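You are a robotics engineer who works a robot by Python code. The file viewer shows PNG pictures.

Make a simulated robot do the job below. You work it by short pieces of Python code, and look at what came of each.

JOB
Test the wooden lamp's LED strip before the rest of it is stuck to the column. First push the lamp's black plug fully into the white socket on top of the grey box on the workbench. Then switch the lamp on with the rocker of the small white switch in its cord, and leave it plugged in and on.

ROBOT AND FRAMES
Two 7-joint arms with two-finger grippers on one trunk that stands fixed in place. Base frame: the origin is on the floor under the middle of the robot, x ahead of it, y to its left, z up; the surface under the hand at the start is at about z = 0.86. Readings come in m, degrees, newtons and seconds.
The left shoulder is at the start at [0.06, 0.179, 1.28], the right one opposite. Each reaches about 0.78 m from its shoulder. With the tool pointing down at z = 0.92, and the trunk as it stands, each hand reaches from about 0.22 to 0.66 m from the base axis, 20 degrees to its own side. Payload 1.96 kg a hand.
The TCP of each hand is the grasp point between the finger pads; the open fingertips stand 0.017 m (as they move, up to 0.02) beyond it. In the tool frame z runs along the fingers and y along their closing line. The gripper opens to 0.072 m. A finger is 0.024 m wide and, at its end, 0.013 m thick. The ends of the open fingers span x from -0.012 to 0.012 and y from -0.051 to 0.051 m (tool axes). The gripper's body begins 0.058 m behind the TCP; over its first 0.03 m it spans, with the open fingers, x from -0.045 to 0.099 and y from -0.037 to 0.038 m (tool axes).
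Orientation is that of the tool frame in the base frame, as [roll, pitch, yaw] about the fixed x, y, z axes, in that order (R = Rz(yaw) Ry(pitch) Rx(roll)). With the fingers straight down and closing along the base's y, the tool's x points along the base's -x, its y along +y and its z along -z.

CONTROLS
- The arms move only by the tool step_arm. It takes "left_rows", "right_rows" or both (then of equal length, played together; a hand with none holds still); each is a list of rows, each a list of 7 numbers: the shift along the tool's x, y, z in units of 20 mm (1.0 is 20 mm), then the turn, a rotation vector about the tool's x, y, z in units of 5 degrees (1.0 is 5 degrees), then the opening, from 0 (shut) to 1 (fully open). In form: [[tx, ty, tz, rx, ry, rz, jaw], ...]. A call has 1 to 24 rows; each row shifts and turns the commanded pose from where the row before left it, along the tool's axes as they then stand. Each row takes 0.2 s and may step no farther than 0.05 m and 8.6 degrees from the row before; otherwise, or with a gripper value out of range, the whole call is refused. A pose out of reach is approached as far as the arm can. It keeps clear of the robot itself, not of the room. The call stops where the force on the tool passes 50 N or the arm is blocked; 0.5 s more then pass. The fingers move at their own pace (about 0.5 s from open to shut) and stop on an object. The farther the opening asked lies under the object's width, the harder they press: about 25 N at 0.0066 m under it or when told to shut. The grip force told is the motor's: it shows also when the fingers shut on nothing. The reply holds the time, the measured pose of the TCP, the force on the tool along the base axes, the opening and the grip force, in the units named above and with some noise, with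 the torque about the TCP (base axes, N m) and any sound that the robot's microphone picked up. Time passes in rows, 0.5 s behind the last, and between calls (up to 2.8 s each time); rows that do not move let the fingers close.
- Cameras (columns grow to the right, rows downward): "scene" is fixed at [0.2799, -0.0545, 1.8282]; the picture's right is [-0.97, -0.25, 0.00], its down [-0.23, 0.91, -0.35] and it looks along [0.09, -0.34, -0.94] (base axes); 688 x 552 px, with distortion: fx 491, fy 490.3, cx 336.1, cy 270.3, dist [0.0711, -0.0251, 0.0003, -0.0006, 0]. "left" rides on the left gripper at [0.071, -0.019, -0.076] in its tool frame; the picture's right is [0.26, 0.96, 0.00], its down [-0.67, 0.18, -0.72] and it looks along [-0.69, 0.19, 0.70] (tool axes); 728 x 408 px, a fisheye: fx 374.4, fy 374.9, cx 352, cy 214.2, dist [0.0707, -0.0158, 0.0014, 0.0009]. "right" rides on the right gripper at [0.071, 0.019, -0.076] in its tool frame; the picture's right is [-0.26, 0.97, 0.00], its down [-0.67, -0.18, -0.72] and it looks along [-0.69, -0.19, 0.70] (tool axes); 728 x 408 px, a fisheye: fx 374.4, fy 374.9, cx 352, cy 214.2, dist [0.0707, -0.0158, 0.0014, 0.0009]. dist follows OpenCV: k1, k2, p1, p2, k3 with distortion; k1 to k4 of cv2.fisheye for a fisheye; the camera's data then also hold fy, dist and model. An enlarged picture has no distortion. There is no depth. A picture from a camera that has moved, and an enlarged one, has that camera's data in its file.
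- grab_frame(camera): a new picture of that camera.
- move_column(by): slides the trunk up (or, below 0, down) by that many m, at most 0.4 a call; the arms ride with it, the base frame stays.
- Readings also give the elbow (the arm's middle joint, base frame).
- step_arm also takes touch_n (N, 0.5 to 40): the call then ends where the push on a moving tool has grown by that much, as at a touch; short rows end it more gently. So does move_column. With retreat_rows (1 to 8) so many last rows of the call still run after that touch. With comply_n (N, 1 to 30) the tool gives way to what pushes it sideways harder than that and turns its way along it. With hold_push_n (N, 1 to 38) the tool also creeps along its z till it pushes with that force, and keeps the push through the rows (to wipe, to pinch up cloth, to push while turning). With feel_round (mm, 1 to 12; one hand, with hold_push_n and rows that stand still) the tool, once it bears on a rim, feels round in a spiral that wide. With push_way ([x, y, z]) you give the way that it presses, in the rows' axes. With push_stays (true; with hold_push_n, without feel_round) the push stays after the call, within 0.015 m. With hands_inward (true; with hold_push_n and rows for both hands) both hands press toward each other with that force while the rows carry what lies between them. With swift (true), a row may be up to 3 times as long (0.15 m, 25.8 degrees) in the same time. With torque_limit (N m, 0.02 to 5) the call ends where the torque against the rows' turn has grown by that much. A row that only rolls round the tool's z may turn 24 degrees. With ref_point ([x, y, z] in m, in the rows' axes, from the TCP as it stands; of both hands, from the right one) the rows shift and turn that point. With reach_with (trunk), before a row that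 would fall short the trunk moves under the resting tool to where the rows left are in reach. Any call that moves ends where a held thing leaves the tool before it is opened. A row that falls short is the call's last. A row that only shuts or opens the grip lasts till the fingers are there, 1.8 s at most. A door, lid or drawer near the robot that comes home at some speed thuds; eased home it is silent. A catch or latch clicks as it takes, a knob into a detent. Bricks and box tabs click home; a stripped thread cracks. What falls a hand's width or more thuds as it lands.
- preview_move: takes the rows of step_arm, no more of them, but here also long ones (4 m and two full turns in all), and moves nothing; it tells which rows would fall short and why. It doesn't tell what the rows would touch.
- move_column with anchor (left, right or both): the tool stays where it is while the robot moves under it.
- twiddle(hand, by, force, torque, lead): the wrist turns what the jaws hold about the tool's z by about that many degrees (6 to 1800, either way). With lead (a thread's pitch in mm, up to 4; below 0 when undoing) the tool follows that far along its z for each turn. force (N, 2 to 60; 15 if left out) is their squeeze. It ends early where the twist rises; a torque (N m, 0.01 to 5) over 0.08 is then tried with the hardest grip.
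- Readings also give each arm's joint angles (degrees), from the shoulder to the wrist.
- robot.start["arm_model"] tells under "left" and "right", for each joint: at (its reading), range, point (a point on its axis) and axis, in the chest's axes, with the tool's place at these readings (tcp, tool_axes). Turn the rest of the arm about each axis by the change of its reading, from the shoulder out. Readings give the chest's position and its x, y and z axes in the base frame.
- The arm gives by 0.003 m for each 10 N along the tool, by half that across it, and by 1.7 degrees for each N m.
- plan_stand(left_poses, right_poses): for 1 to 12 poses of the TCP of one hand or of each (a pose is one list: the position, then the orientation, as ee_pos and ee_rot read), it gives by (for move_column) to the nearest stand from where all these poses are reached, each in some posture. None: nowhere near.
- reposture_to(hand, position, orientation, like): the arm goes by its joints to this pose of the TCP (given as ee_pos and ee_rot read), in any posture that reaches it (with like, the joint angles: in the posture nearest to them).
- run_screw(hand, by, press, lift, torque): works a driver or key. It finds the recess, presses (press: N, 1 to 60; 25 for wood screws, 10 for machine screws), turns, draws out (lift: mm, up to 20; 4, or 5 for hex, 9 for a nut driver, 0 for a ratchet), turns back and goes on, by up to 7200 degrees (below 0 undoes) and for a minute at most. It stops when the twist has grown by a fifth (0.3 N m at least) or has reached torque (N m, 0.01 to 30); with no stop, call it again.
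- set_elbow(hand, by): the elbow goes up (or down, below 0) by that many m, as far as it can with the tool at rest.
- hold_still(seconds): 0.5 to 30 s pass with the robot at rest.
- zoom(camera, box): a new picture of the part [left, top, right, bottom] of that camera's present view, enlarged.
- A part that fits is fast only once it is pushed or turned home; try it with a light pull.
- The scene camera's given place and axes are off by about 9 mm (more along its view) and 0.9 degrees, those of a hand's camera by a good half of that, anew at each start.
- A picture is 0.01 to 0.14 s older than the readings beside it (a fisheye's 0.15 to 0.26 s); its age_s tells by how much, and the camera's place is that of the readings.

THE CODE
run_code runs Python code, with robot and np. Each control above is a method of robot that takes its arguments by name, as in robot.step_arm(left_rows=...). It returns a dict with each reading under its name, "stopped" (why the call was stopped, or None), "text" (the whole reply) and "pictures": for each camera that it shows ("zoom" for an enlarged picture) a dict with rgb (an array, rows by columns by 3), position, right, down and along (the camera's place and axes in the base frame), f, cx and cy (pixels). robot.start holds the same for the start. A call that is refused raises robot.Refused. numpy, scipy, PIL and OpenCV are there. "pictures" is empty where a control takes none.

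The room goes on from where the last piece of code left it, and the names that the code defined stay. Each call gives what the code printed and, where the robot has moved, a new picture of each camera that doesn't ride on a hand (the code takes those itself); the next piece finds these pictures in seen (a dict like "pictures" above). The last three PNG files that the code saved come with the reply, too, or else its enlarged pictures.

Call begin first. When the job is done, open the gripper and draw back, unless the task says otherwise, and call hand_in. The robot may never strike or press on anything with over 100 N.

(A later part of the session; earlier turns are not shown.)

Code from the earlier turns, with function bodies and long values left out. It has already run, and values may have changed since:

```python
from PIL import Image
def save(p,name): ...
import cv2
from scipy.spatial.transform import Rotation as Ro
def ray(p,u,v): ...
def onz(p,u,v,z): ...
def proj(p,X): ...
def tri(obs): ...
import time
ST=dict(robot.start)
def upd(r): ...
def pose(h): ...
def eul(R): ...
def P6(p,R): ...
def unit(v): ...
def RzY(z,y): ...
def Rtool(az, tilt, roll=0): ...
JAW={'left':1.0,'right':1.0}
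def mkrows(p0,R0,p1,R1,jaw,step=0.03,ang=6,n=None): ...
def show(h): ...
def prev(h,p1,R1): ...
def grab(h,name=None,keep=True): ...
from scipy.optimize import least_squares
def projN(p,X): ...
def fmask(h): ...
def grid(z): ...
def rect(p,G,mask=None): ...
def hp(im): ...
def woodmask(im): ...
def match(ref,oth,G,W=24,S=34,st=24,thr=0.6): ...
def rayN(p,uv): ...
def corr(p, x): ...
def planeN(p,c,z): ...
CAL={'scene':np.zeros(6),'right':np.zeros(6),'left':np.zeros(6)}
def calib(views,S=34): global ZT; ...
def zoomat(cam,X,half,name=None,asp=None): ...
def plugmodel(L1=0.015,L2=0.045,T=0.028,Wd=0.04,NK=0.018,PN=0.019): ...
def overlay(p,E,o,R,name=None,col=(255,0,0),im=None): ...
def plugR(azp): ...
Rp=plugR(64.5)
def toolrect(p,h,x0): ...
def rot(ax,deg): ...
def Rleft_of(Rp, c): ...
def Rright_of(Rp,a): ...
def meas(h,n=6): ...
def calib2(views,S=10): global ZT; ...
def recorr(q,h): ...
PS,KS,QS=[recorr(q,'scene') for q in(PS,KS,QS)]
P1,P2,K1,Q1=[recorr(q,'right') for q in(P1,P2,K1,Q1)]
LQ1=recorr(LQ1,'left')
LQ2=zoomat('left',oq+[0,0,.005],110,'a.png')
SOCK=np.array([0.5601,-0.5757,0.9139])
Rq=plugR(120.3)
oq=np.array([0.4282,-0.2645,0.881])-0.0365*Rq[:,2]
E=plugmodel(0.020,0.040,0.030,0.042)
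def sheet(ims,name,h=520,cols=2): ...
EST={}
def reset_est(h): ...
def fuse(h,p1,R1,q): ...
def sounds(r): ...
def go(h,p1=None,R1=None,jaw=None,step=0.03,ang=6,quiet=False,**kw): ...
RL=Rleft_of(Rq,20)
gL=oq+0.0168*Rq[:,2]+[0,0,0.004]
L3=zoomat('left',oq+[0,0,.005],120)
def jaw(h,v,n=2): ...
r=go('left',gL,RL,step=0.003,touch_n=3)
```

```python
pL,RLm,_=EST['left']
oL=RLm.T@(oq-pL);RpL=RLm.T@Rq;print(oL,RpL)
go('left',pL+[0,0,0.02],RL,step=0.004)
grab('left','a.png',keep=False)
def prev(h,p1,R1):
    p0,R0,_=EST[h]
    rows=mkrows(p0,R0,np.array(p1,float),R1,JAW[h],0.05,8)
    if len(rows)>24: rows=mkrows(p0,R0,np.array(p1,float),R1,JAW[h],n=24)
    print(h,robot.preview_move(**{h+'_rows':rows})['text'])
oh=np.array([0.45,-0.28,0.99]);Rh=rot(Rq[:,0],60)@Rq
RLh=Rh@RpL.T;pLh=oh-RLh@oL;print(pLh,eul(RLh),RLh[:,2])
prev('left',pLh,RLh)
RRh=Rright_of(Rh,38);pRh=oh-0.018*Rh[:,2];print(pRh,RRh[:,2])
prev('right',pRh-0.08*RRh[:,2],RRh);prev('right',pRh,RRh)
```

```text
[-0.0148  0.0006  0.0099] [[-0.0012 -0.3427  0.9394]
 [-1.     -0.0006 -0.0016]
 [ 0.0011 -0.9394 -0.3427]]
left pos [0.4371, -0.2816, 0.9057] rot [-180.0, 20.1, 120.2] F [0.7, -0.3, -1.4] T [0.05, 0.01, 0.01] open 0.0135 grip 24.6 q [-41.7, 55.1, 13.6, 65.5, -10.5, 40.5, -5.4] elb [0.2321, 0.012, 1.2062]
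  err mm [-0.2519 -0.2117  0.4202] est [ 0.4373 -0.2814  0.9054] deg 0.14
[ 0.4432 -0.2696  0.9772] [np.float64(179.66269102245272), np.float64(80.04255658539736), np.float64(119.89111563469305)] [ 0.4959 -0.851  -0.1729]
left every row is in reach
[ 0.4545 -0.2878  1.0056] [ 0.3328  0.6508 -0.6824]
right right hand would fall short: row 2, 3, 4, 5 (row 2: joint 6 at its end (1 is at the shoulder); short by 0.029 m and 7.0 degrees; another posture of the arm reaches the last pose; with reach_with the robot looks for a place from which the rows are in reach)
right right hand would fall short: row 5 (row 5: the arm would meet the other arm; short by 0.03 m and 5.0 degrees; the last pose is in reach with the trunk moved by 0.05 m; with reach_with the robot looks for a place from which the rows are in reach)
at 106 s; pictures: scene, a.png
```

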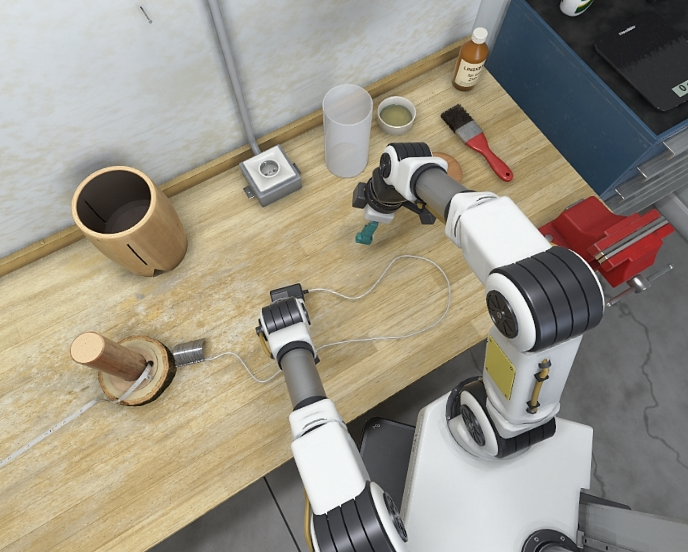

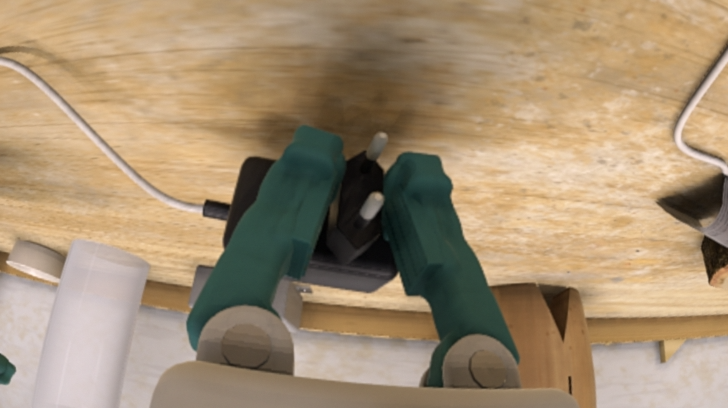

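```python
AM=robot.start['arm_model']
def fk(h,q,chest=None):
    m=AM[h];R=np.eye(3);t=np.zeros(3);pts=[]
    for i in range(7):
        a=np.array(m['axis'][i]);p=np.array(m['point'][i]);pts.append(R@p+t)
        Ri=Ro.from_rotvec(unit(a)*np.radians(q[i]-m['at'][i])).as_matrix()
        t=t+R@(p-Ri@p);R=R@Ri
    c=np.array([0.001,-0.001,ST['chest position'][2]]) if chest is None else chest
    return R@np.array(m['tcp'])+t+c,R@np.array(m['tool_axes']).T,np.array(pts)+c
print(fk('left',ST['left_joint angles'])[:2],pose('left'))
def ik(h,p,R,q0=None,chest=None):
    q0=np.array(ST[h+'_joint angles'] if q0 is None else q0,float);rg=np.array(AM[h]['range'])
    def f(q):
        P,RR,_=fk(h,q,chest);m=np.minimum(q-rg[:,0],rg[:,1]-q)
        return np.r_[(P-p)*1000,np.degrees(Ro.from_matrix(RR.T@R).as_rotvec())*3,(q-q0)*0.004,np.maximum(0,15-m)*0.03]
    s=least_squares(f,np.clip(q0,rg[:,0]+.1,rg[:,1]-.1),bounds=(rg[:,0],rg[:,1]))
    return s.x,np.linalg.norm(s.fun[:6]),np.minimum(s.x-rg[:,0],rg[:,1]-s.x).min()
for H in ([0.45,-0.28,0.99],[0.48,-0.24,1.0]):
  for az in (120,100,80):
    for phi in (60,75,90):
        Rh=plugR(az);Rh=rot(Rh[:,0],phi)@Rh;oh=np.array(H)
        RLh=Rh@RpL.T;pLh=oh-RLh@oL;RRh=Rright_of(Rh,38);pRh=oh-0.018*Rh[:,2]
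        a=ik('left',pLh,RLh);b=ik('right',pRh,RRh);c=ik('right',pRh-0.07*RRh[:,2],RRh)
        print(H,az,phi,'L',a[0].round(0),round(a[1],1),'R',b[0].round(0),round(b[1],1),'pre',c[0][5].round(0),round(c[1],1))
```

```text
(array([ 0.4355, -0.2797,  0.9066]), array([[-0.4716,  0.8647,  0.173 ],
       [ 0.8104,  0.5024, -0.3015],
       [-0.3476, -0.002 , -0.9376]])) (array([ 0.4371, -0.2817,  0.9054]), array([[-0.4727,  0.8643,  0.172 ],
       [ 0.8122,  0.503 , -0.2956],
       [-0.342 , -0.    , -0.9397]]))
[0.45, -0.28, 0.99] 120 60 L [-26.  46.  22. 104. -21. -44.  -4.] 0.0 R [ 84.  42.  63. 106.  13.  53. -56.] 0.0 pre 55.0 20.0
[0.45, -0.28, 0.99] 120 75 L [-26.  55.  23. 100. -24. -63.  -6.] 0.0 R [ 77.  24.  51. 115.  31.  45. -76.] 0.0 pre 53.0 0.0
[0.45, -0.28, 0.99] 120 90 L [-26.  66.  24.  91. -30. -79.  -8.] 0.0 R [ 45.   9.  17. 123.  52.  38. -98.] 0.0 pre 50.0 0.0
[0.45, -0.28, 0.99] 100 60 L [ -16.   52.   27.   94.  115.   42. -158.] 0.0 R [ 76.  22.  46. 119.  46.  43. -68.] 0.0 pre 47.0 0.0
[0.45, -0.28, 0.99] 100 75 L [ 14. 123.  98.  91. -46.   8. -76.] 0.0 R [ 45.  10.  15. 124.  57.  38. -79.] 0.0 pre 50.0 0.0
[0.45, -0.28, 0.99] 100 90 L [-19.  70.  26.  82. -58. -74.  10.] 0.0 R [ 40.   4.  17. 130.  56.  23. -82.] 0.0 pre 35.0 0.0
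[0.45, -0.28, 0.99] 80 60 L [  9.  96.  84.  75. -12.  33. -87.] 0.0 R [ 45.   8.  14. 130.  75.  36. -73.] 0.0 pre 46.0 0.0
[0.45, -0.28, 0.99] 80 75 L [   8.  110.   92.   71.   -6.   37. -103.] 0.0 R [ 40.   4.  16. 132.  65.  22. -67.] 0.0 pre 33.0 0.0
[0.45, -0.28, 0.99] 80 90 L [   2.  119.  100.   63.    4.   47. -118.] 0.0 R [ 33.   1.  17. 133.  25.   9. -30.] 0.0 pre 21.0 0.0
[0.48, -0.24, 1.0] 120 60 L [-17.  44.  24. 105. -31. -43.   1.] 0.0 R [ 76.  40.  61. 104.  16.  50. -53.] 0.0 pre 55.0 10.8
[0.48, -0.24, 1.0] 120 75 L [-18.  53.  24. 102. -32. -62.  -3.] 0.0 R [ 62.  21.  42. 112.  36.  44. -73.] 0.0 pre 50.0 0.0
[0.48, -0.24, 1.0] 120 90 L [-18.  64.  24.  94. -36. -78.  -5.] 0.0 R [ 41.  10.  21. 120.  48.  34. -88.] 0.0 pre 46.0 0.0
[0.48, -0.24, 1.0] 100 60 L [  -4.   53.   34.   94.  102.   41. -153.] 0.0 R [ 59.  19.  35. 117.  53.  42. -66.] 0.0 pre 45.0 0.0
[0.48, -0.24, 1.0] 100 75 L [   8.   73.   52.   90.   96.   42. -168.] 0.0 R [ 40.  10.  19. 122.  55.  33. -70.] 0.0 pre 45.0 0.0
[0.48, -0.24, 1.0] 100 90 L [  12.  136.  112.   83.  -21.   25. -113.] 0.0 R [ 35.   5.  21. 126.  45.  19. -64.] 0.0 pre 31.0 0.0
[0.48, -0.24, 1.0] 80 60 L [ 13.  92.  82.  73.  -6.  39. -91.] 0.0 R [ 40.   9.  18. 127.  75.  30. -66.] 0.0 pre 41.0 0.0
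[0.48, -0.24, 1.0] 80 75 L [  12.  105.   89.   70.   -0.   43. -104.] 0.0 R [ 35.   5.  20. 128.  55.  17. -50.] 0.0 pre 28.0 0.0
[0.48, -0.24, 1.0] 80 90 L [   7.  117.   99.   62.    3.   51. -115.] 0.0 R [ 13.   4.   6. 128.  -9.  11.  11.] 0.0 pre 22.0 0.0
at 106 s; pictures: none, as the robot has not moved
```

```python
oh=np.array([0.48,-0.25,1.025]);Rh=plugR(115);Rh=rot(Rh[:,0],80)@Rh
RLh=Rh@RpL.T;pLh=oh-RLh@oL;RRh=Rright_of(Rh,38);pRh=oh-0.018*Rh[:,2]
print(ik('left',pLh,RLh),ik('right',pRh,RRh),ik('right',pRh-0.07*RRh[:,2],RRh))
go('left',[0.445,-0.265,0.98],Rtool(-60,30),step=0.01,ang=3)
prev('left',pLh,RLh)
go('left',pLh,RLh,step=0.01,ang=4)
grab('left','a.png',keep=False)
```

```text
(array([-15.0907,  54.7599,  26.8185,  97.9613, -39.8217, -63.2858,
         1.0046]), np.float64(0.000704998735127128), np.float64(49.03874704376409)) (array([ 51.6053,  11.7929,  29.752 , 114.6104,  42.9918,  42.9483,
       -74.0288]), np.float64(0.0009989881219149104), np.float64(12.0516919278732)) (array([ 85.2357,   3.4044,  55.9296, 114.0401,  41.3836,  55.    ,
       -73.016 ]), np.float64(0.00787475211062975), np.float64(7.105427357601002e-15))
left pos [0.4455, -0.2634, 0.9787] rot [-179.7, 29.9, 119.8] F [-0.2, 0.6, -1.3] T [0.01, 0.01, -0.01] open 0.0135 grip 24.8 q [-34.9, 41.7, 17.7, 78.2, -7.7, 32.4, -9.4] elb [0.2224, 0.0499, 1.2601]
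  err mm [ 0.5  1.6 -1.3] est [ 0.4452 -0.2644  0.9795] deg 0.45
left every row is in reach
left pos [0.477, -0.2438, 1.0089] rot [-0.6, 79.8, -65.4] F [-0.6, 0.1, -1.2] T [-0.01, -0.02, 0.01] open 0.0135 grip 25.5 q [8.6, 74.8, 59.6, 98.6, -52.5, -44.9, -21.4] elb [0.3242, 0.1879, 1.1338]
  err mm [ 0.6118 -0.0812  0.1953] est [ 0.4769 -0.2438  1.0089] deg 0.34
at 113 s; pictures: scene, a.png
```

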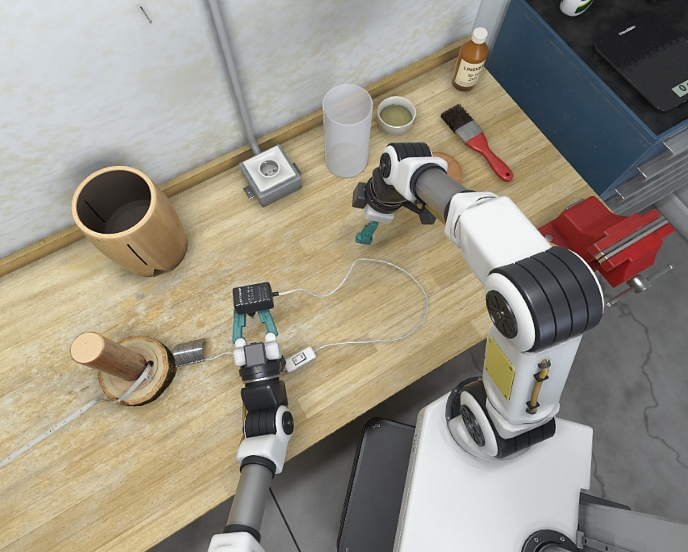

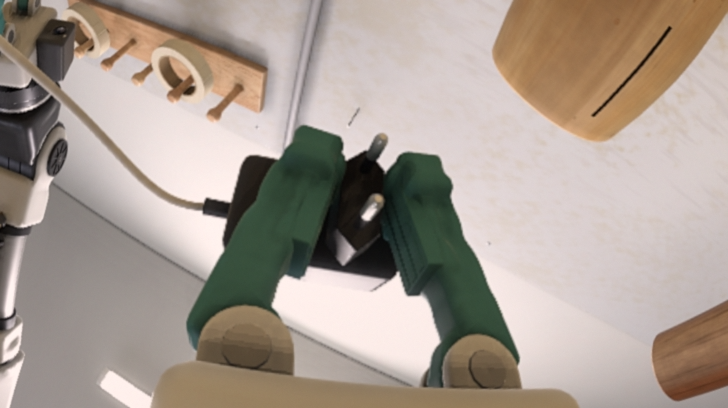

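```python
pL,RLm,_=EST['left'];oh=pL+RLm@oL;Rh=RLm@RpL
E=plugmodel(0.019,0.041,0.029,0.041)
HS=zoomat('scene',oh,50);overlay(HS,E,oh,Rh,'a.png')
RRh=Rright_of(Rh,38);pRh=oh-0.018*Rh[:,2]
pre=pRh-0.06*RRh[:,2];print(oh,pRh,pre,eul(RRh))
prev('right',pre,RRh)
mid=np.array([0.42,-0.38,1.08]);prev('right',mid,Rtool(20,35))
```

```text
[ 0.4805 -0.25    1.0252] [ 0.4819 -0.2528  1.0429] [ 0.452  -0.2758  1.0896] [np.float64(167.5638815758798), np.float64(37.19446175040776), np.float64(-162.4297215571296)]
right every row is in reach
right every row is in reach
at 113 s; pictures: scene, a.png
```

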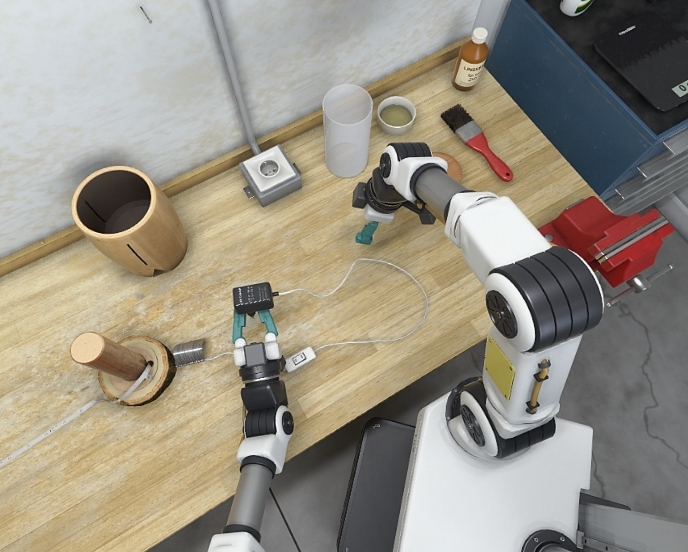

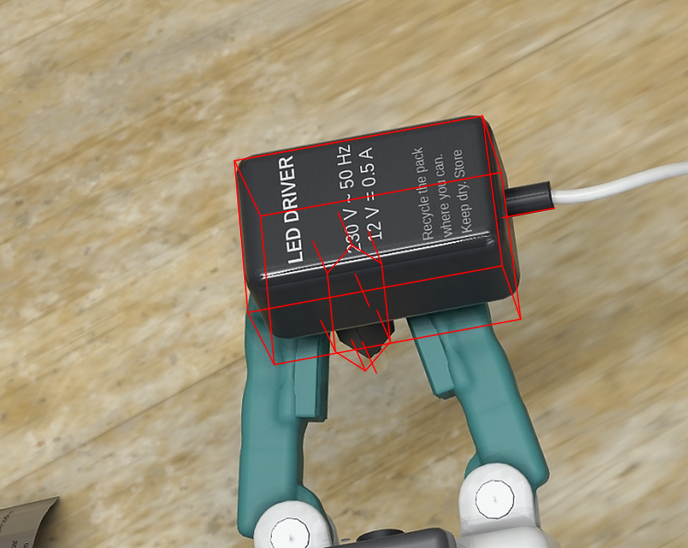

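```python
go('right',mid,Rtool(20,35),jaw=0.85,step=0.02,ang=4)
go('right',pre,RRh,step=0.015,ang=3)
p=grab('right',keep=False);overlay(corr(p,CAL['right']),E,oh,Rh,'a.png')
H1=zoomat('right',oh,110);overlay(H1,E,oh,Rh,'b.png')
prev('right',pRh,RRh)
```

```text
right pos [0.4196, -0.3793, 1.0785] rot [-179.9, 34.7, -160.3] F [0.3, 0.2, -0.6] T [-0.02, 0.03, -0.02] open 0.0607 grip 0.1 q [50.0, 4.3, 7.7, 113.0, 39.0, 51.9, -83.8] elb [0.0987, -0.2147, 1.3478]
  err mm [-0.4  0.7 -1.5] est [ 0.4197 -0.3795  1.0789] deg 0.47
right pos [0.454, -0.2759, 1.0898] rot [167.2, 37.4, -162.6] F [-0.1, -0.1, -0.2] T [-0.01, -0.02, 0.01] open 0.0607 grip 0.1 q [42.8, 2.9, 13.4, 114.0, 44.4, 55.1, -75.0] elb [0.0979, -0.2065, 1.3478]
  err mm [ 1.9911 -0.1121  0.2269] est [ 0.4532 -0.2759  1.0897] deg 0.36
right every row is in reach
at 117 s; pictures: scene, a.png, b.png
```

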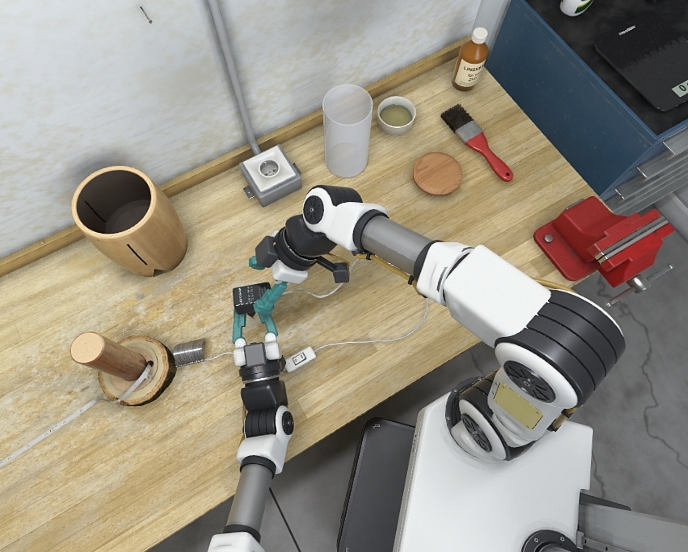

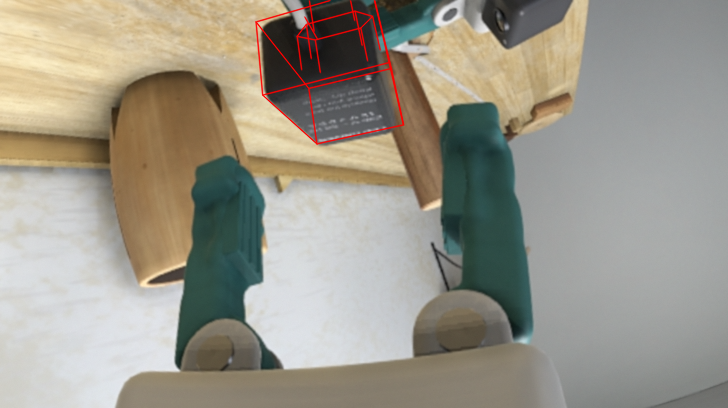

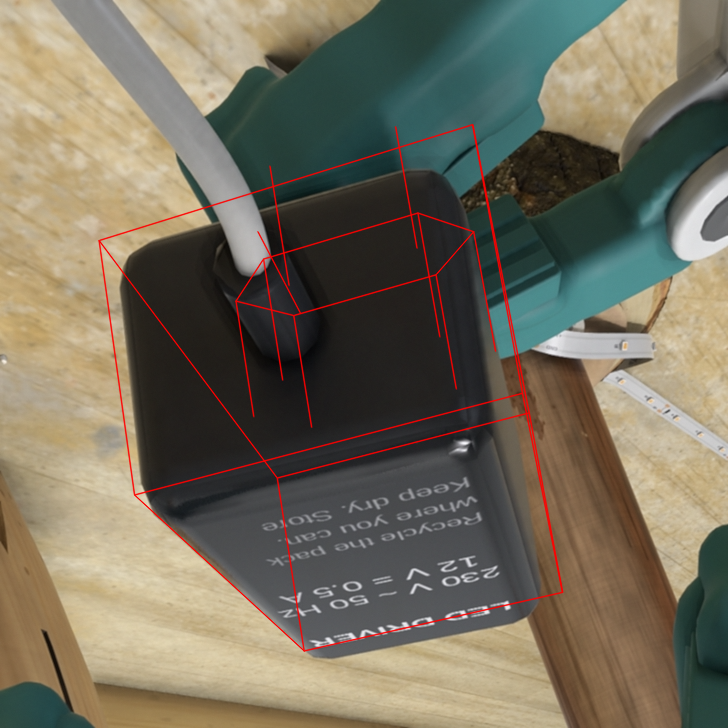

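```python
DIM=dict(L1=.019,L2=.041,T=.029,W=.040,r=.003,NK=.018,SP=-.0145)
def sdf(X,D):
    c=np.array([(D['L2']-D['L1'])/2,0,-D['T']/2]);hb=np.array([(D['L1']+D['L2'])/2,D['W']/2,D['T']/2])-D['r']
    q=abs(X-c)-hb;body=np.linalg.norm(np.maximum(q,0),axis=-1)+np.minimum(q.max(-1),0)-D['r']
    a=abs(X[...,0]);b=abs(X[...,1]);z=X[...,2]
    neck=np.maximum(np.maximum(a-.00685,(a+b-.01765)/2**.5),np.maximum(z-D['NK'],-z))
    zz=z-np.clip(z,0,D['NK']+.017);pin=np.sqrt(a*a+(b-.0093)**2+zz*zz)-.002
    sr=np.maximum(np.hypot(b,z-D['SP'])-.003,abs(X[...,0]-D['L2']-.004)-.006)
    return np.minimum(np.minimum(body,neck),np.minimum(pin,sr))
def raysd(P,uv,o,R,D):
    c=rayN(P,uv);d=c@np.array([P['right'],P['down'],P['along']]);d/=np.linalg.norm(d,axis=1)[:,None]
    O=(P['position']-o)@R;d=d@R;t0=-(d@O)
    ts=t0[:,None]+np.linspace(-.06,.06,61)[None];s=sdf(O+ts[...,None]*d[:,None],D)
    tb=ts[np.arange(len(ts)),s.argmin(1)];ts=tb[:,None]+np.linspace(-.002,.002,21)[None]
    return sdf(O+ts[...,None]*d[:,None],D).min(1)
def outline(P,o,R,tol=.004,n=260):
    im=cv2.GaussianBlur(P['rgb'],(0,0),0.8);lab=cv2.cvtColor(im,cv2.COLOR_RGB2LAB).astype(float)
    teal=(lab[...,1]<122);m=((lab[...,0]<85)&(lab[...,2]<140)&~teal).astype(np.uint8)
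    m=cv2.morphologyEx(m,cv2.MORPH_OPEN,np.ones((3,3)))
    cs,_=cv2.findContours(m,cv2.RETR_EXTERNAL,cv2.CHAIN_APPROX_NONE);uv=np.vstack([c[:,0] for c in cs if len(c)>100])
    g=cv2.GaussianBlur(lab[...,0],(0,0),1);gx=cv2.Sobel(g,cv2.CV_64F,1,0)/8;gy=cv2.Sobel(g,cv2.CV_64F,0,1)/8;gm=np.hypot(gx,gy)
    bad=cv2.dilate(cv2.morphologyEx(teal.astype(np.uint8),cv2.MORPH_OPEN,np.ones((5,5))),np.ones((15,15)))
    H,W=m.shape;k=(bad[uv[:,1],uv[:,0]]==0)&(gm[uv[:,1],uv[:,0]]>7)&(uv.min(1)>3)&(uv[:,0]<W-4)&(uv[:,1]<H-4);uv=uv[k]
    nn=np.stack([gx[uv[:,1],uv[:,0]],gy[uv[:,1],uv[:,0]]],1)/gm[uv[:,1],uv[:,0]][:,None];uv=uv+0.8*nn
    uv=uv[abs(raysd(P,uv,o,R,DIM))<tol];return uv[::max(1,len(uv)//n)]
def drawfit(P,o,R,uv=None):
    H,W=P['rgb'].shape[:2];U,Vv=np.meshgrid(np.arange(0,W,4),np.arange(0,H,4))
    s=raysd(P,np.stack([U.ravel(),Vv.ravel()],1),o,R,DIM).reshape(U.shape).astype(np.float32)
    X,Y=np.meshgrid(np.arange(W,dtype=np.float32)/4,np.arange(H,dtype=np.float32)/4);s=cv2.remap(s,X,Y,cv2.INTER_LINEAR,borderMode=cv2.BORDER_REPLICATE)
    cs,_=cv2.findContours((s<0).astype(np.uint8),cv2.RETR_LIST,cv2.CHAIN_APPROX_NONE);im=P['rgb'].copy();cv2.drawContours(im,cs,-1,(255,0,0),1)
    if uv is not None:
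        for u,v in uv: cv2.circle(im,(int(round(u)),int(round(v))),1,(0,255,0),-1)
    return im
op2=np.array([0.4164,-0.3703,0.881])-0.0365*Rp[:,2]
sets=[(PS,op2,Rp),(P1,op2,Rp),(P2,op2,Rp),(QS,oq,Rq),(LQ1,oq,Rq),(LQ2,oq,Rq),(HS,oh,Rh),(H1,oh,Rh)]
UV=[outline(*s,n=120) for s in sets];print([len(u) for u in UV])
keys=['L1','L2','T','W','r','NK','SP'];grp=[0,0,0,1,1,1,2,2]
def unpack(x):
    D=dict(zip(keys,x[:7]));out=[]
    for k,(P,o,R) in enumerate(sets):
        g=x[7+6*grp[k]:13+6*grp[k]];out.append((P,o+g[:3]+x[25+3*k:28+3*k],R@Ro.from_rotvec(g[3:]).as_matrix()))
    return D,out
def res(x):
    D,out=unpack(x);r=np.concatenate([raysd(P,uv,o,R,D) for (P,o,R),uv in zip(out,UV)])/0.0002
    return np.r_[np.sign(r)*np.sqrt(np.log1p(r*r)),x[25:]/0.001*1.5,x[10:12]*0,x[7:25]/0.05]
t=time.time();s=least_squares(res,np.r_[[DIM[k] for k in keys],np.zeros(18+24)],x_scale=0.002,diff_step=None,max_nfev=25)
D,out=unpack(s.x);print(time.time()-t,{k:round(v*1000,2) for k,v in D.items()});DIM=D
print(np.column_stack([s.x[7:25].reshape(3,6)[:,:3]*1000,np.degrees(s.x[7:25].reshape(3,6)[:,3:])]).round(2));print((s.x[25:].reshape(-1,3)*1000).round(1))
sheet([drawfit(*o,uv) for o,uv in zip(out,UV)],'a.png',h=480,cols=4)
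```

```text
[140, 124, 137, 125, 126, 137, 132, 130]
30.99872612953186 {'L1': np.float64(20.56), 'L2': np.float64(41.03), 'T': np.float64(31.22), 'W': np.float64(39.53), 'r': np.float64(5.08), 'NK': np.float64(16.98), 'SP': np.float64(-16.34)}
[[ 1.12  0.55 -1.52 -0.47  0.3   0.29]
 [ 0.14 -1.13 -2.49 -1.49 -1.09 -0.14]
 [-1.21 -1.34  0.86 -1.28 -0.27 -0.38]]
[[-0.3  0.2  0.4]
 [ 0.8 -0.3  0.2]
 [-0.5  0.1 -0.6]
 [-1.1  0.6  0.3]
 [ 1.1 -0.3 -0.8]
 [-0.  -0.3  0.5]
 [ 0.5 -0.7 -0.6]
 [-0.5  0.7  0.6]]
at 117 s; pictures: none, as the robot has not moved
```

View /workdir/runs/start0/a.png

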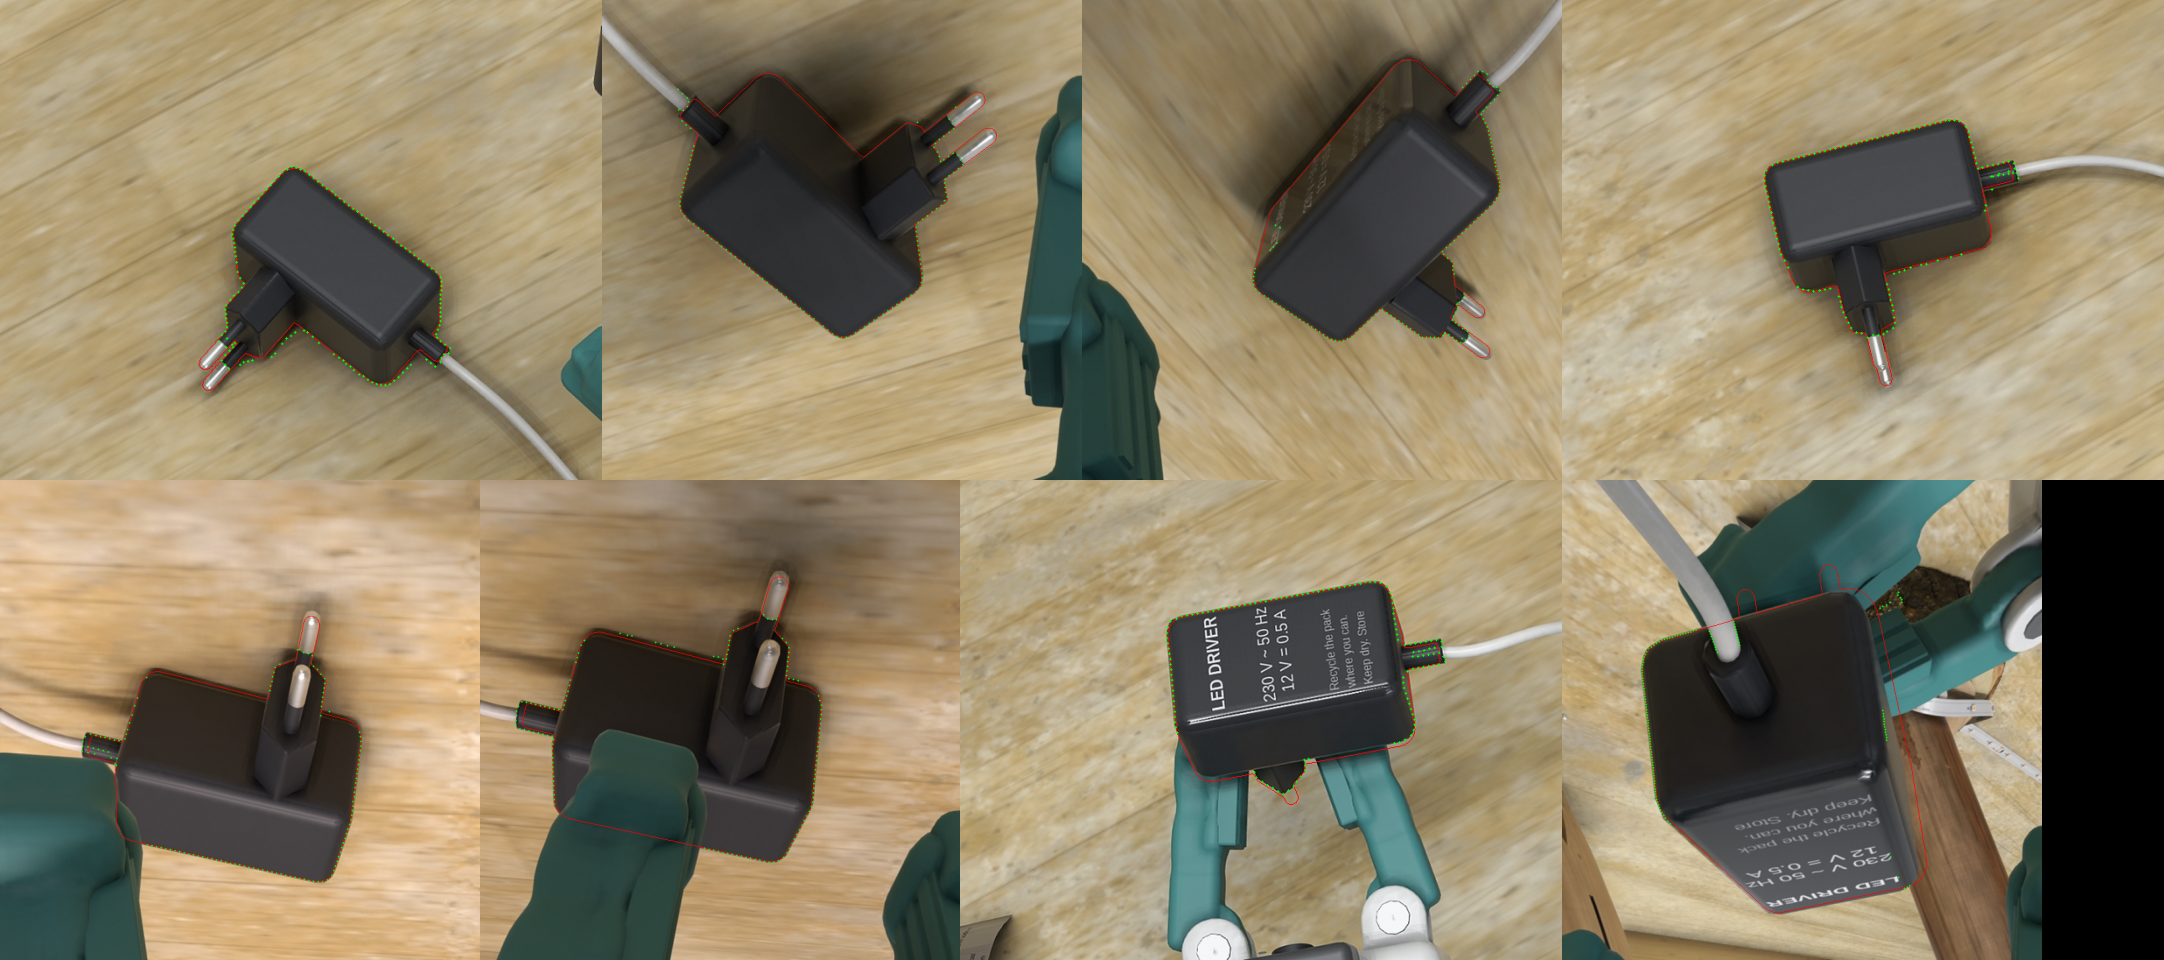

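```python
DIM['W']=0.038;DIM['r']=0.0045
g=s.x[19:25];oh2=oh+g[:3]-0.0008*Rh[:,1];Rh2=Rh@Ro.from_rotvec(g[3:]*0.5).as_matrix()
RRh=Rright_of(Rh2,38);pRh=oh2-0.020*Rh2[:,2]
go('right',pRh-0.035*RRh[:,2],RRh,step=0.008,touch_n=3)
r=go('right',pRh,RRh,step=0.004,touch_n=3);show('left')
p=grab('right',keep=False);c=corr(p,CAL['right'])
Image.fromarray(drawfit(c,oh2,Rh2)).save('a.png')
grab('left','b.png',keep=False)
zoomat('scene',oh,55,'c.png');
```

```text
right pos [0.4645, -0.2696, 1.0733] rot [167.0, 37.3, -162.6] F [-0.2, -0.1, -0.9] T [0.01, 0.0, 0.03] open 0.0607 grip 0.2 q [41.5, 5.6, 14.3, 114.3, 45.1, 51.7, -75.5] elb [0.1084, -0.2119, 1.3456]
  err mm [ 0.6186 -0.4643  0.6335] est [ 0.4641 -0.2693  1.0729] deg 0.21
right pos [0.4801, -0.2564, 1.046] rot [166.7, 37.0, -162.7] F [-0.5, -0.2, 0.1] T [0.01, -0.02, 0.0] open 0.0607 grip 0.0 q [44.6, 10.4, 21.4, 114.4, 45.1, 45.6, -75.5] elb [0.1253, -0.2274, 1.3411]
  err mm [-1.1064 -1.0448  0.4433] est [ 0.4809 -0.2557  1.0457] deg 0.29
left pos [0.4769, -0.2439, 1.0087] rot [-0.7, 80.0, -65.3] F [0.0, -0.1, -0.8] T [0.0, -0.03, 0.0] open 0.0135 grip 24.6 q [8.6, 74.7, 59.7, 98.7, -52.3, -44.8, -21.5] elb [0.325, 0.1878, 1.1323]
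at 122 s; pictures: scene, a.png, b.png, c.png
```

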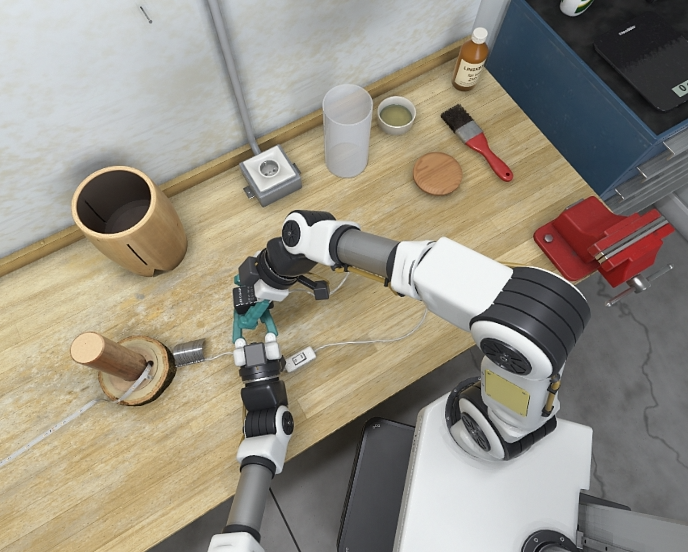

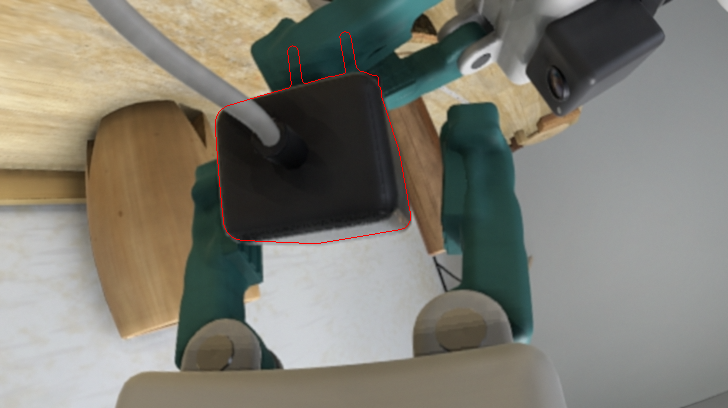

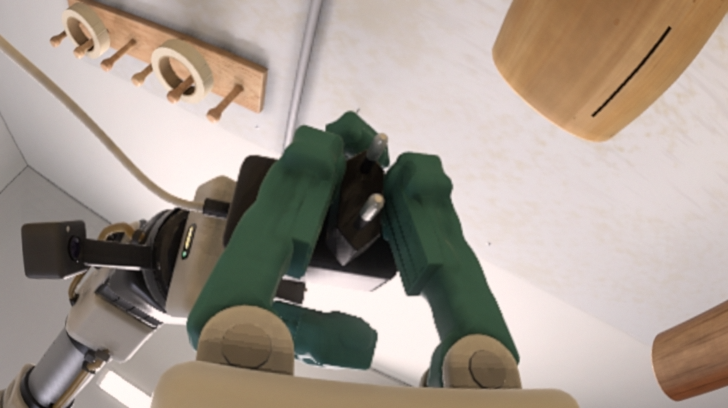

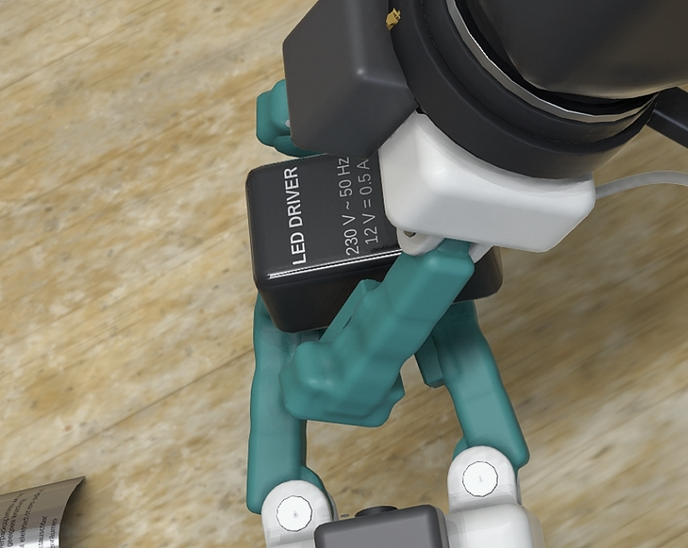

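```python
for v in (0.62,0.55,0.50):
    jaw('right',v);show('left')
```

```text
right pos [0.4801, -0.2567, 1.046] rot [166.6, 37.1, -162.8] F [0.5, -0.8, 0.5] T [-0.01, 0.0, 0.0] open 0.0446 grip 0.2 q [44.6, 10.4, 21.3, 114.4, 45.1, 45.7, -75.6] elb [0.1253, -0.2274, 1.3411]
left pos [0.4769, -0.2438, 1.0088] rot [-0.7, 80.0, -65.3] F [0.6, 0.5, -0.9] T [-0.01, -0.02, 0.0] open 0.0135 grip 25.5 q [8.6, 74.7, 59.7, 98.7, -52.3, -44.8, -21.5] elb [0.325, 0.1878, 1.1323]
right pos [0.4806, -0.2561, 1.0457] rot [166.3, 37.0, -162.9] F [0.5, 0.4, -1.5] T [0.01, 0.01, 0.01] open 0.0394 grip 0.1 q [44.5, 10.6, 21.3, 114.2, 45.0, 45.8, -75.3] elb [0.129, -0.2293, 1.3376]
left pos [0.4769, -0.2438, 1.0088] rot [-0.7, 80.0, -65.3] F [0.8, -0.1, -1.3] T [0.0, -0.02, -0.01] open 0.0135 grip 24.8 q [8.6, 74.7, 59.7, 98.7, -52.3, -44.8, -21.5] elb [0.325, 0.1878, 1.1323]
right pos [0.4804, -0.2567, 1.0455] rot [166.3, 37.5, -162.9] F [0.7, 0.2, -0.5] T [-0.01, 0.03, -0.02] open 0.0379 grip 4.4 q [44.8, 10.6, 21.3, 114.4, 45.7, 45.7, -76.1] elb [0.129, -0.2293, 1.3376]
left pos [0.4767, -0.2438, 1.0087] rot [-0.2, 80.0, -65.0] F [-0.8, 1.1, -1.4] T [0.02, -0.03, 0.02] open 0.0135 grip 24.6 q [8.6, 74.7, 59.7, 98.7, -52.2, -44.9, -21.6] elb [0.325, 0.1878, 1.1323]
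at 125 s; pictures: scene
```

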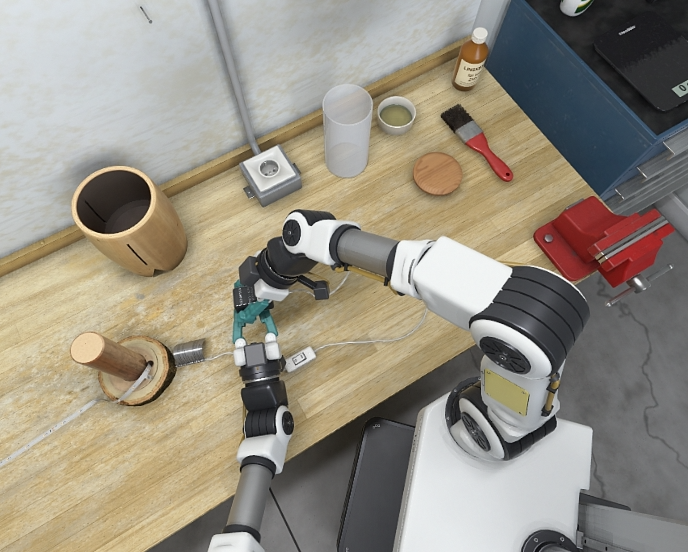

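```python
jaw('right',0.0,3);show('left')
assert ST['right_grasp_force']>18 and ST['right_opening']>0.033
pR,RRm,_=EST['right'];oR=RRm.T@(oh2-pR);RpR=RRm.T@Rh2
jaw('left',0.3);jaw('left',0.45);show('right')
pL,RLm,_=EST['left']
r=go('left',pL-0.06*RLm[:,2],RLm,step=0.006,touch_n=4);show('right')
grab('left','a.png',keep=False);grab('right','b.png',keep=False);
```

```text
right pos [0.4804, -0.2563, 1.0457] rot [166.7, 37.4, -162.8] F [0.4, -0.8, 0.1] T [0.07, 0.02, -0.01] open 0.0379 grip 22.9 q [44.6, 10.4, 21.3, 114.6, 45.5, 45.4, -76.0] elb [0.1245, -0.2246, 1.3414]
left pos [0.4767, -0.2436, 1.0089] rot [-0.6, 79.8, -65.4] F [-0.8, 0.2, 0.4] T [-0.09, -0.08, -0.01] open 0.0135 grip 25.2 q [8.6, 74.8, 59.7, 98.7, -52.4, -45.0, -21.5] elb [0.3275, 0.1891, 1.1325]
left pos [0.4766, -0.2439, 1.0088] rot [-0.8, 79.8, -65.4] F [-0.3, -0.1, 0.4] T [-0.01, 0.0, -0.05] open 0.0213 grip 0.1 q [8.6, 74.8, 59.7, 98.7, -52.3, -44.9, -21.6] elb [0.3275, 0.1891, 1.1325]
left pos [0.4774, -0.2439, 1.0086] rot [-0.8, 80.0, -65.6] F [-1.0, 0.3, 0.0] T [0.01, -0.01, 0.04] open 0.0325 grip 0.2 q [8.5, 74.8, 59.7, 98.5, -52.4, -44.8, -21.4] elb [0.3262, 0.1895, 1.1354]
right pos [0.4802, -0.2563, 1.0458] rot [166.8, 37.5, -162.7] F [0.1, 0.7, -0.4] T [0.0, -0.02, 0.01] open 0.0379 grip 23.4 q [44.6, 10.3, 21.3, 114.6, 45.5, 45.4, -76.0] elb [0.1245, -0.2246, 1.3414]
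left pos [0.4499, -0.1905, 0.9981] rot [-0.7, 80.0, -65.4] F [0.8, -1.1, -1.7] T [0.02, 0.0, 0.03] open 0.0325 grip 0.0 q [18.5, 73.2, 58.5, 111.5, -55.4, -49.4, -23.5] elb [0.3191, 0.2348, 1.1419]
  err mm [-1.8596 -0.0676 -0.1128] est [ 0.4511 -0.1905  0.9982] deg 0.14
right pos [0.4802, -0.256, 1.0459] rot [166.9, 37.5, -162.7] F [0.6, -0.4, 0.2] T [0.02, -0.02, -0.01] open 0.0379 grip 23.5 q [44.6, 10.6, 21.4, 114.8, 45.6, 45.1, -76.3] elb [0.1267, -0.2274, 1.3398]
at 132 s; pictures: scene, a.png, b.png
```

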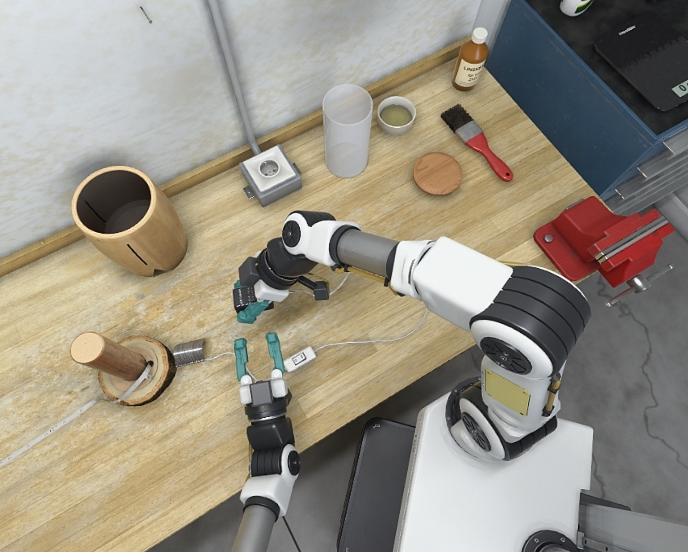

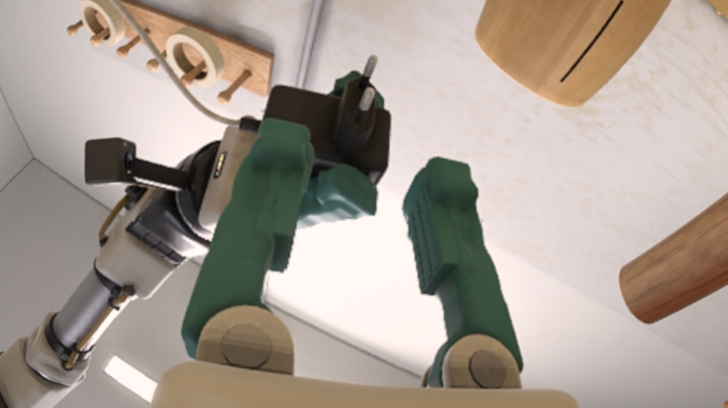

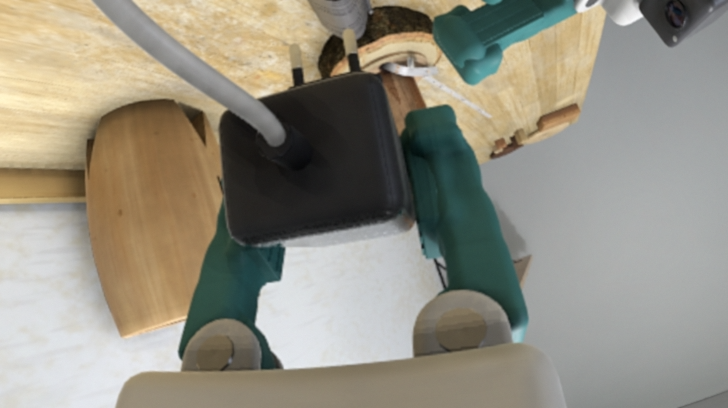

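```python
jaw('left',1.0)
pL,RLm,_=EST['left']
go('left',pL-0.03*RLm[:,2]+[0,0,0.012],RLm@Ro.from_euler('y',18,degrees=True).as_matrix(),step=0.01,ang=3)
pR,RRm,_=EST['right'];oh3=pR+RRm@oR;Rh3=RRm@RpR
G1=zoomat('left',oh3,90);G2=zoomat('right',oh3+0.01*Rh3[:,2]+0.01*Rh3[:,0],130)
Image.fromarray(drawfit(G1,oh3,Rh3)).save('a.png');Image.fromarray(drawfit(G2,oh3,Rh3)).save('b.png')
print(oR,RpR)
```

```text
left pos [0.4509, -0.1894, 0.9985] rot [1.7, 80.0, -63.0] F [0.2, 0.5, -0.2] T [0.0, 0.0, 0.02] open 0.0722 grip 0.1 q [18.6, 73.1, 58.4, 111.6, -55.6, -49.5, -23.7] elb [0.3231, 0.2339, 1.1419]
left pos [0.4387, -0.1631, 1.0056] rot [179.9, 82.3, 115.0] F [0.0, -0.7, 0.9] T [-0.03, 0.04, 0.03] open 0.0722 grip 0.1 q [25.0, 56.2, 61.7, 121.2, -41.3, -34.0, -22.1] elb [0.285, 0.2482, 1.218]
  err mm [0.2378 0.3658 0.5794] est [ 0.4385 -0.1633  1.0052] deg 0.3
[0.0117 0.0004 0.0165] [[ 0.7883  0.0007  0.6153]
 [ 0.0009  1.     -0.0023]
 [-0.6153  0.0024  0.7883]]
at 134 s; pictures: scene, a.png, b.png
```

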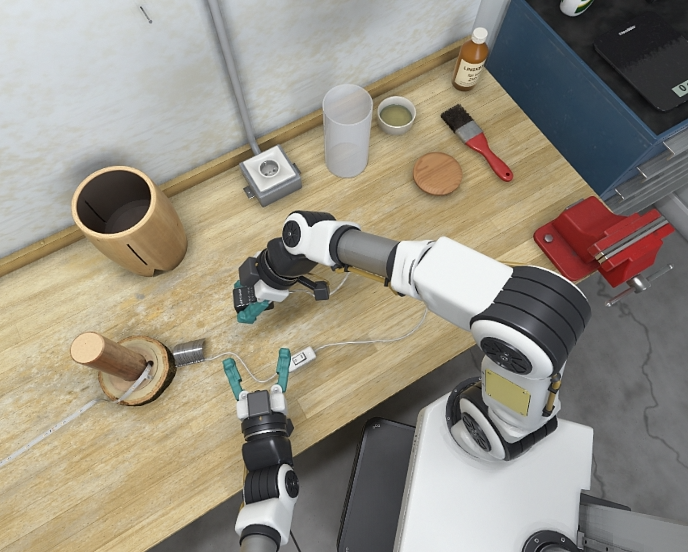

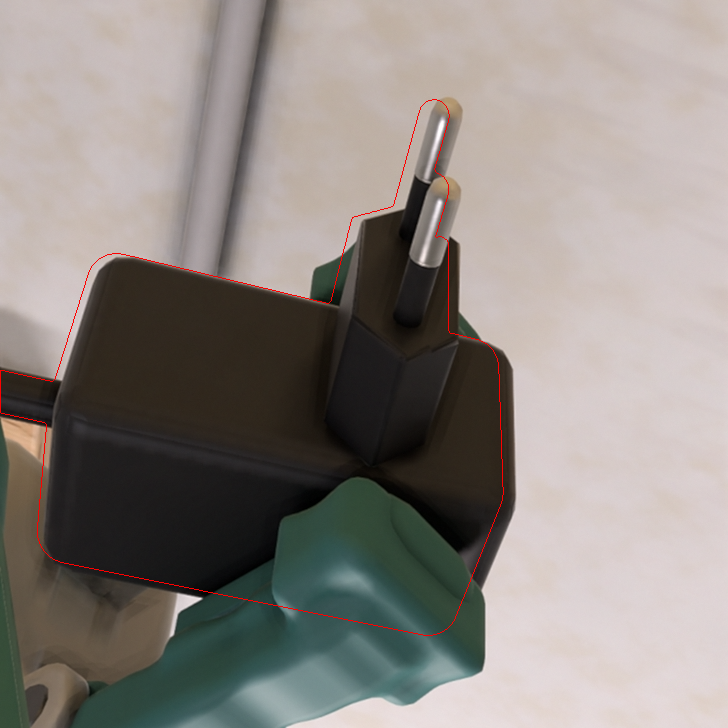

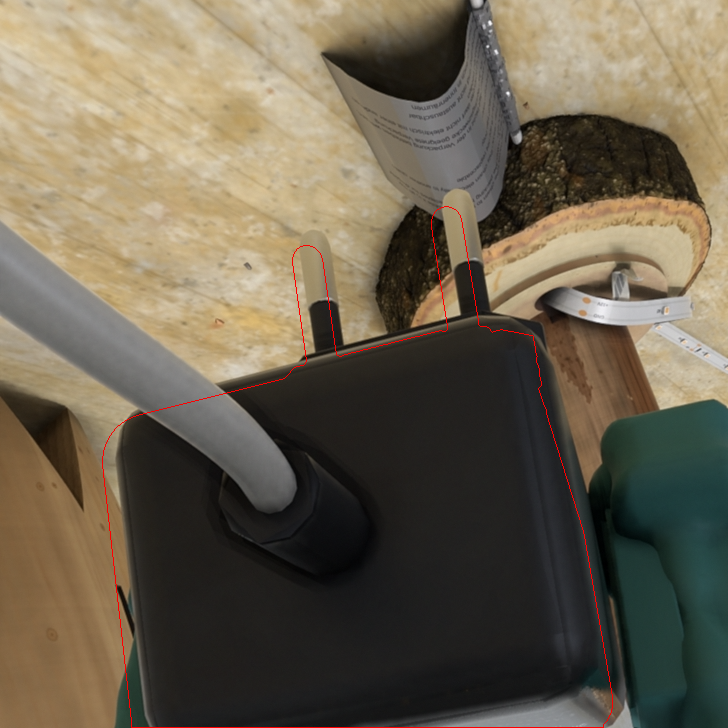

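```python
def repose(q,h):
    # put a hand camera view on the filtered pose instead of the noisy reading
    p,R,_=EST[h];D=R@q['R'].T;r=dict(q);r['position']=p+D@(q['position']-q['tcp'])
    for k in('right','down','along'): r[k]=D@q[k]
    r['tcp'],r['R']=p.copy(),R.copy();return r
G1e=repose(G1,'left');G2e=repose(G2,'right')
pts={}
for n,a,b in [('tip-',(447,113),(316,245)),('tip+',(444,194),(458,204)),('sl-',(428,180),(324,303)),('sl+',(426,264),(468,264))]:
    X,e=tri([(G1e,*a),(G2e,*b)]);pts[n]=RRm.T@(X-pR);print(n,e,'tool',pts[n]*1000,'plug',(X-oh3)@Rh3*1000)
Rs=np.column_stack([[-np.cos(np.radians(-44.4)),-np.sin(np.radians(-44.4)),0],[0,0,0],[0,0,-1]]);Rs[:,1]=np.cross(Rs[:,2],Rs[:,0])
zr=SOCK[2];c=[onz(KS,*uv,zr-.005) for uv in [(152,272),(417,146),(557,372),(290,507)]]
for i in range(4):
    d=c[(i+1)%4]-c[i];print(np.linalg.norm(d),np.degrees(np.arctan2(d[1],d[0])))
h1=onz(KS,329,366,zr-.0175);h2=onz(KS,389,336,zr-.0175);print(h1,h2,(h1+h2)/2,np.linalg.norm(h1-h2),np.degrees(np.arctan2(*(h1-h2)[1::-1])))
RS=Rs@RpR.T;pS=SOCK-RS@oR;print(pS,eul(RS),ik('right',pS,RS),ik('right',pS+[0,0,.06],RS))
```

```text
tip- [0.0003, 0.0003] tool [33.1765 -7.8499 45.8255] plug [-1.1318 -8.1249 36.3258]
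tip+ [0.0006, 0.0006] tool [33.2365 11.4557 45.415 ] plug [-0.8142 11.1797 35.9948]
sl- [0.0007, 0.0007] tool [28.0301 -7.589  38.8442] plug [-0.8931 -7.8841 27.6553]
sl+ [0.0011, 0.0011] tool [27.8909 11.7317 38.6566] plug [-0.8697 11.436  27.3773]
0.08380163909407862 -135.87056336720323
0.08534154236396395 133.9227420389425
0.08350318609051986 44.904416679870806
0.08647041283228786 -45.87174124755093
[ 0.5672 -0.5697  0.8964] [ 0.5536 -0.5832  0.8964] [ 0.5604 -0.5765  0.8964] 0.01914884124866458 44.941108845516105
[ 0.5592 -0.5753  0.9341] [np.float64(179.83281306862452), np.float64(37.97192889640231), np.float64(135.5496822011205)] (array([ 20.7946,  56.8798, -28.3478,  67.8906,  36.9555,  24.1102,
       -14.234 ]), np.float64(0.001608687189850508), np.float64(30.889769591223793)) (array([ 20.874 ,  50.9148, -28.6163,  66.3778,  29.551 ,  30.5179,
        -8.7843]), np.float64(0.0014798099775248125), np.float64(24.482110518157675))
at 134 s; pictures: none, as the robot has not moved
```

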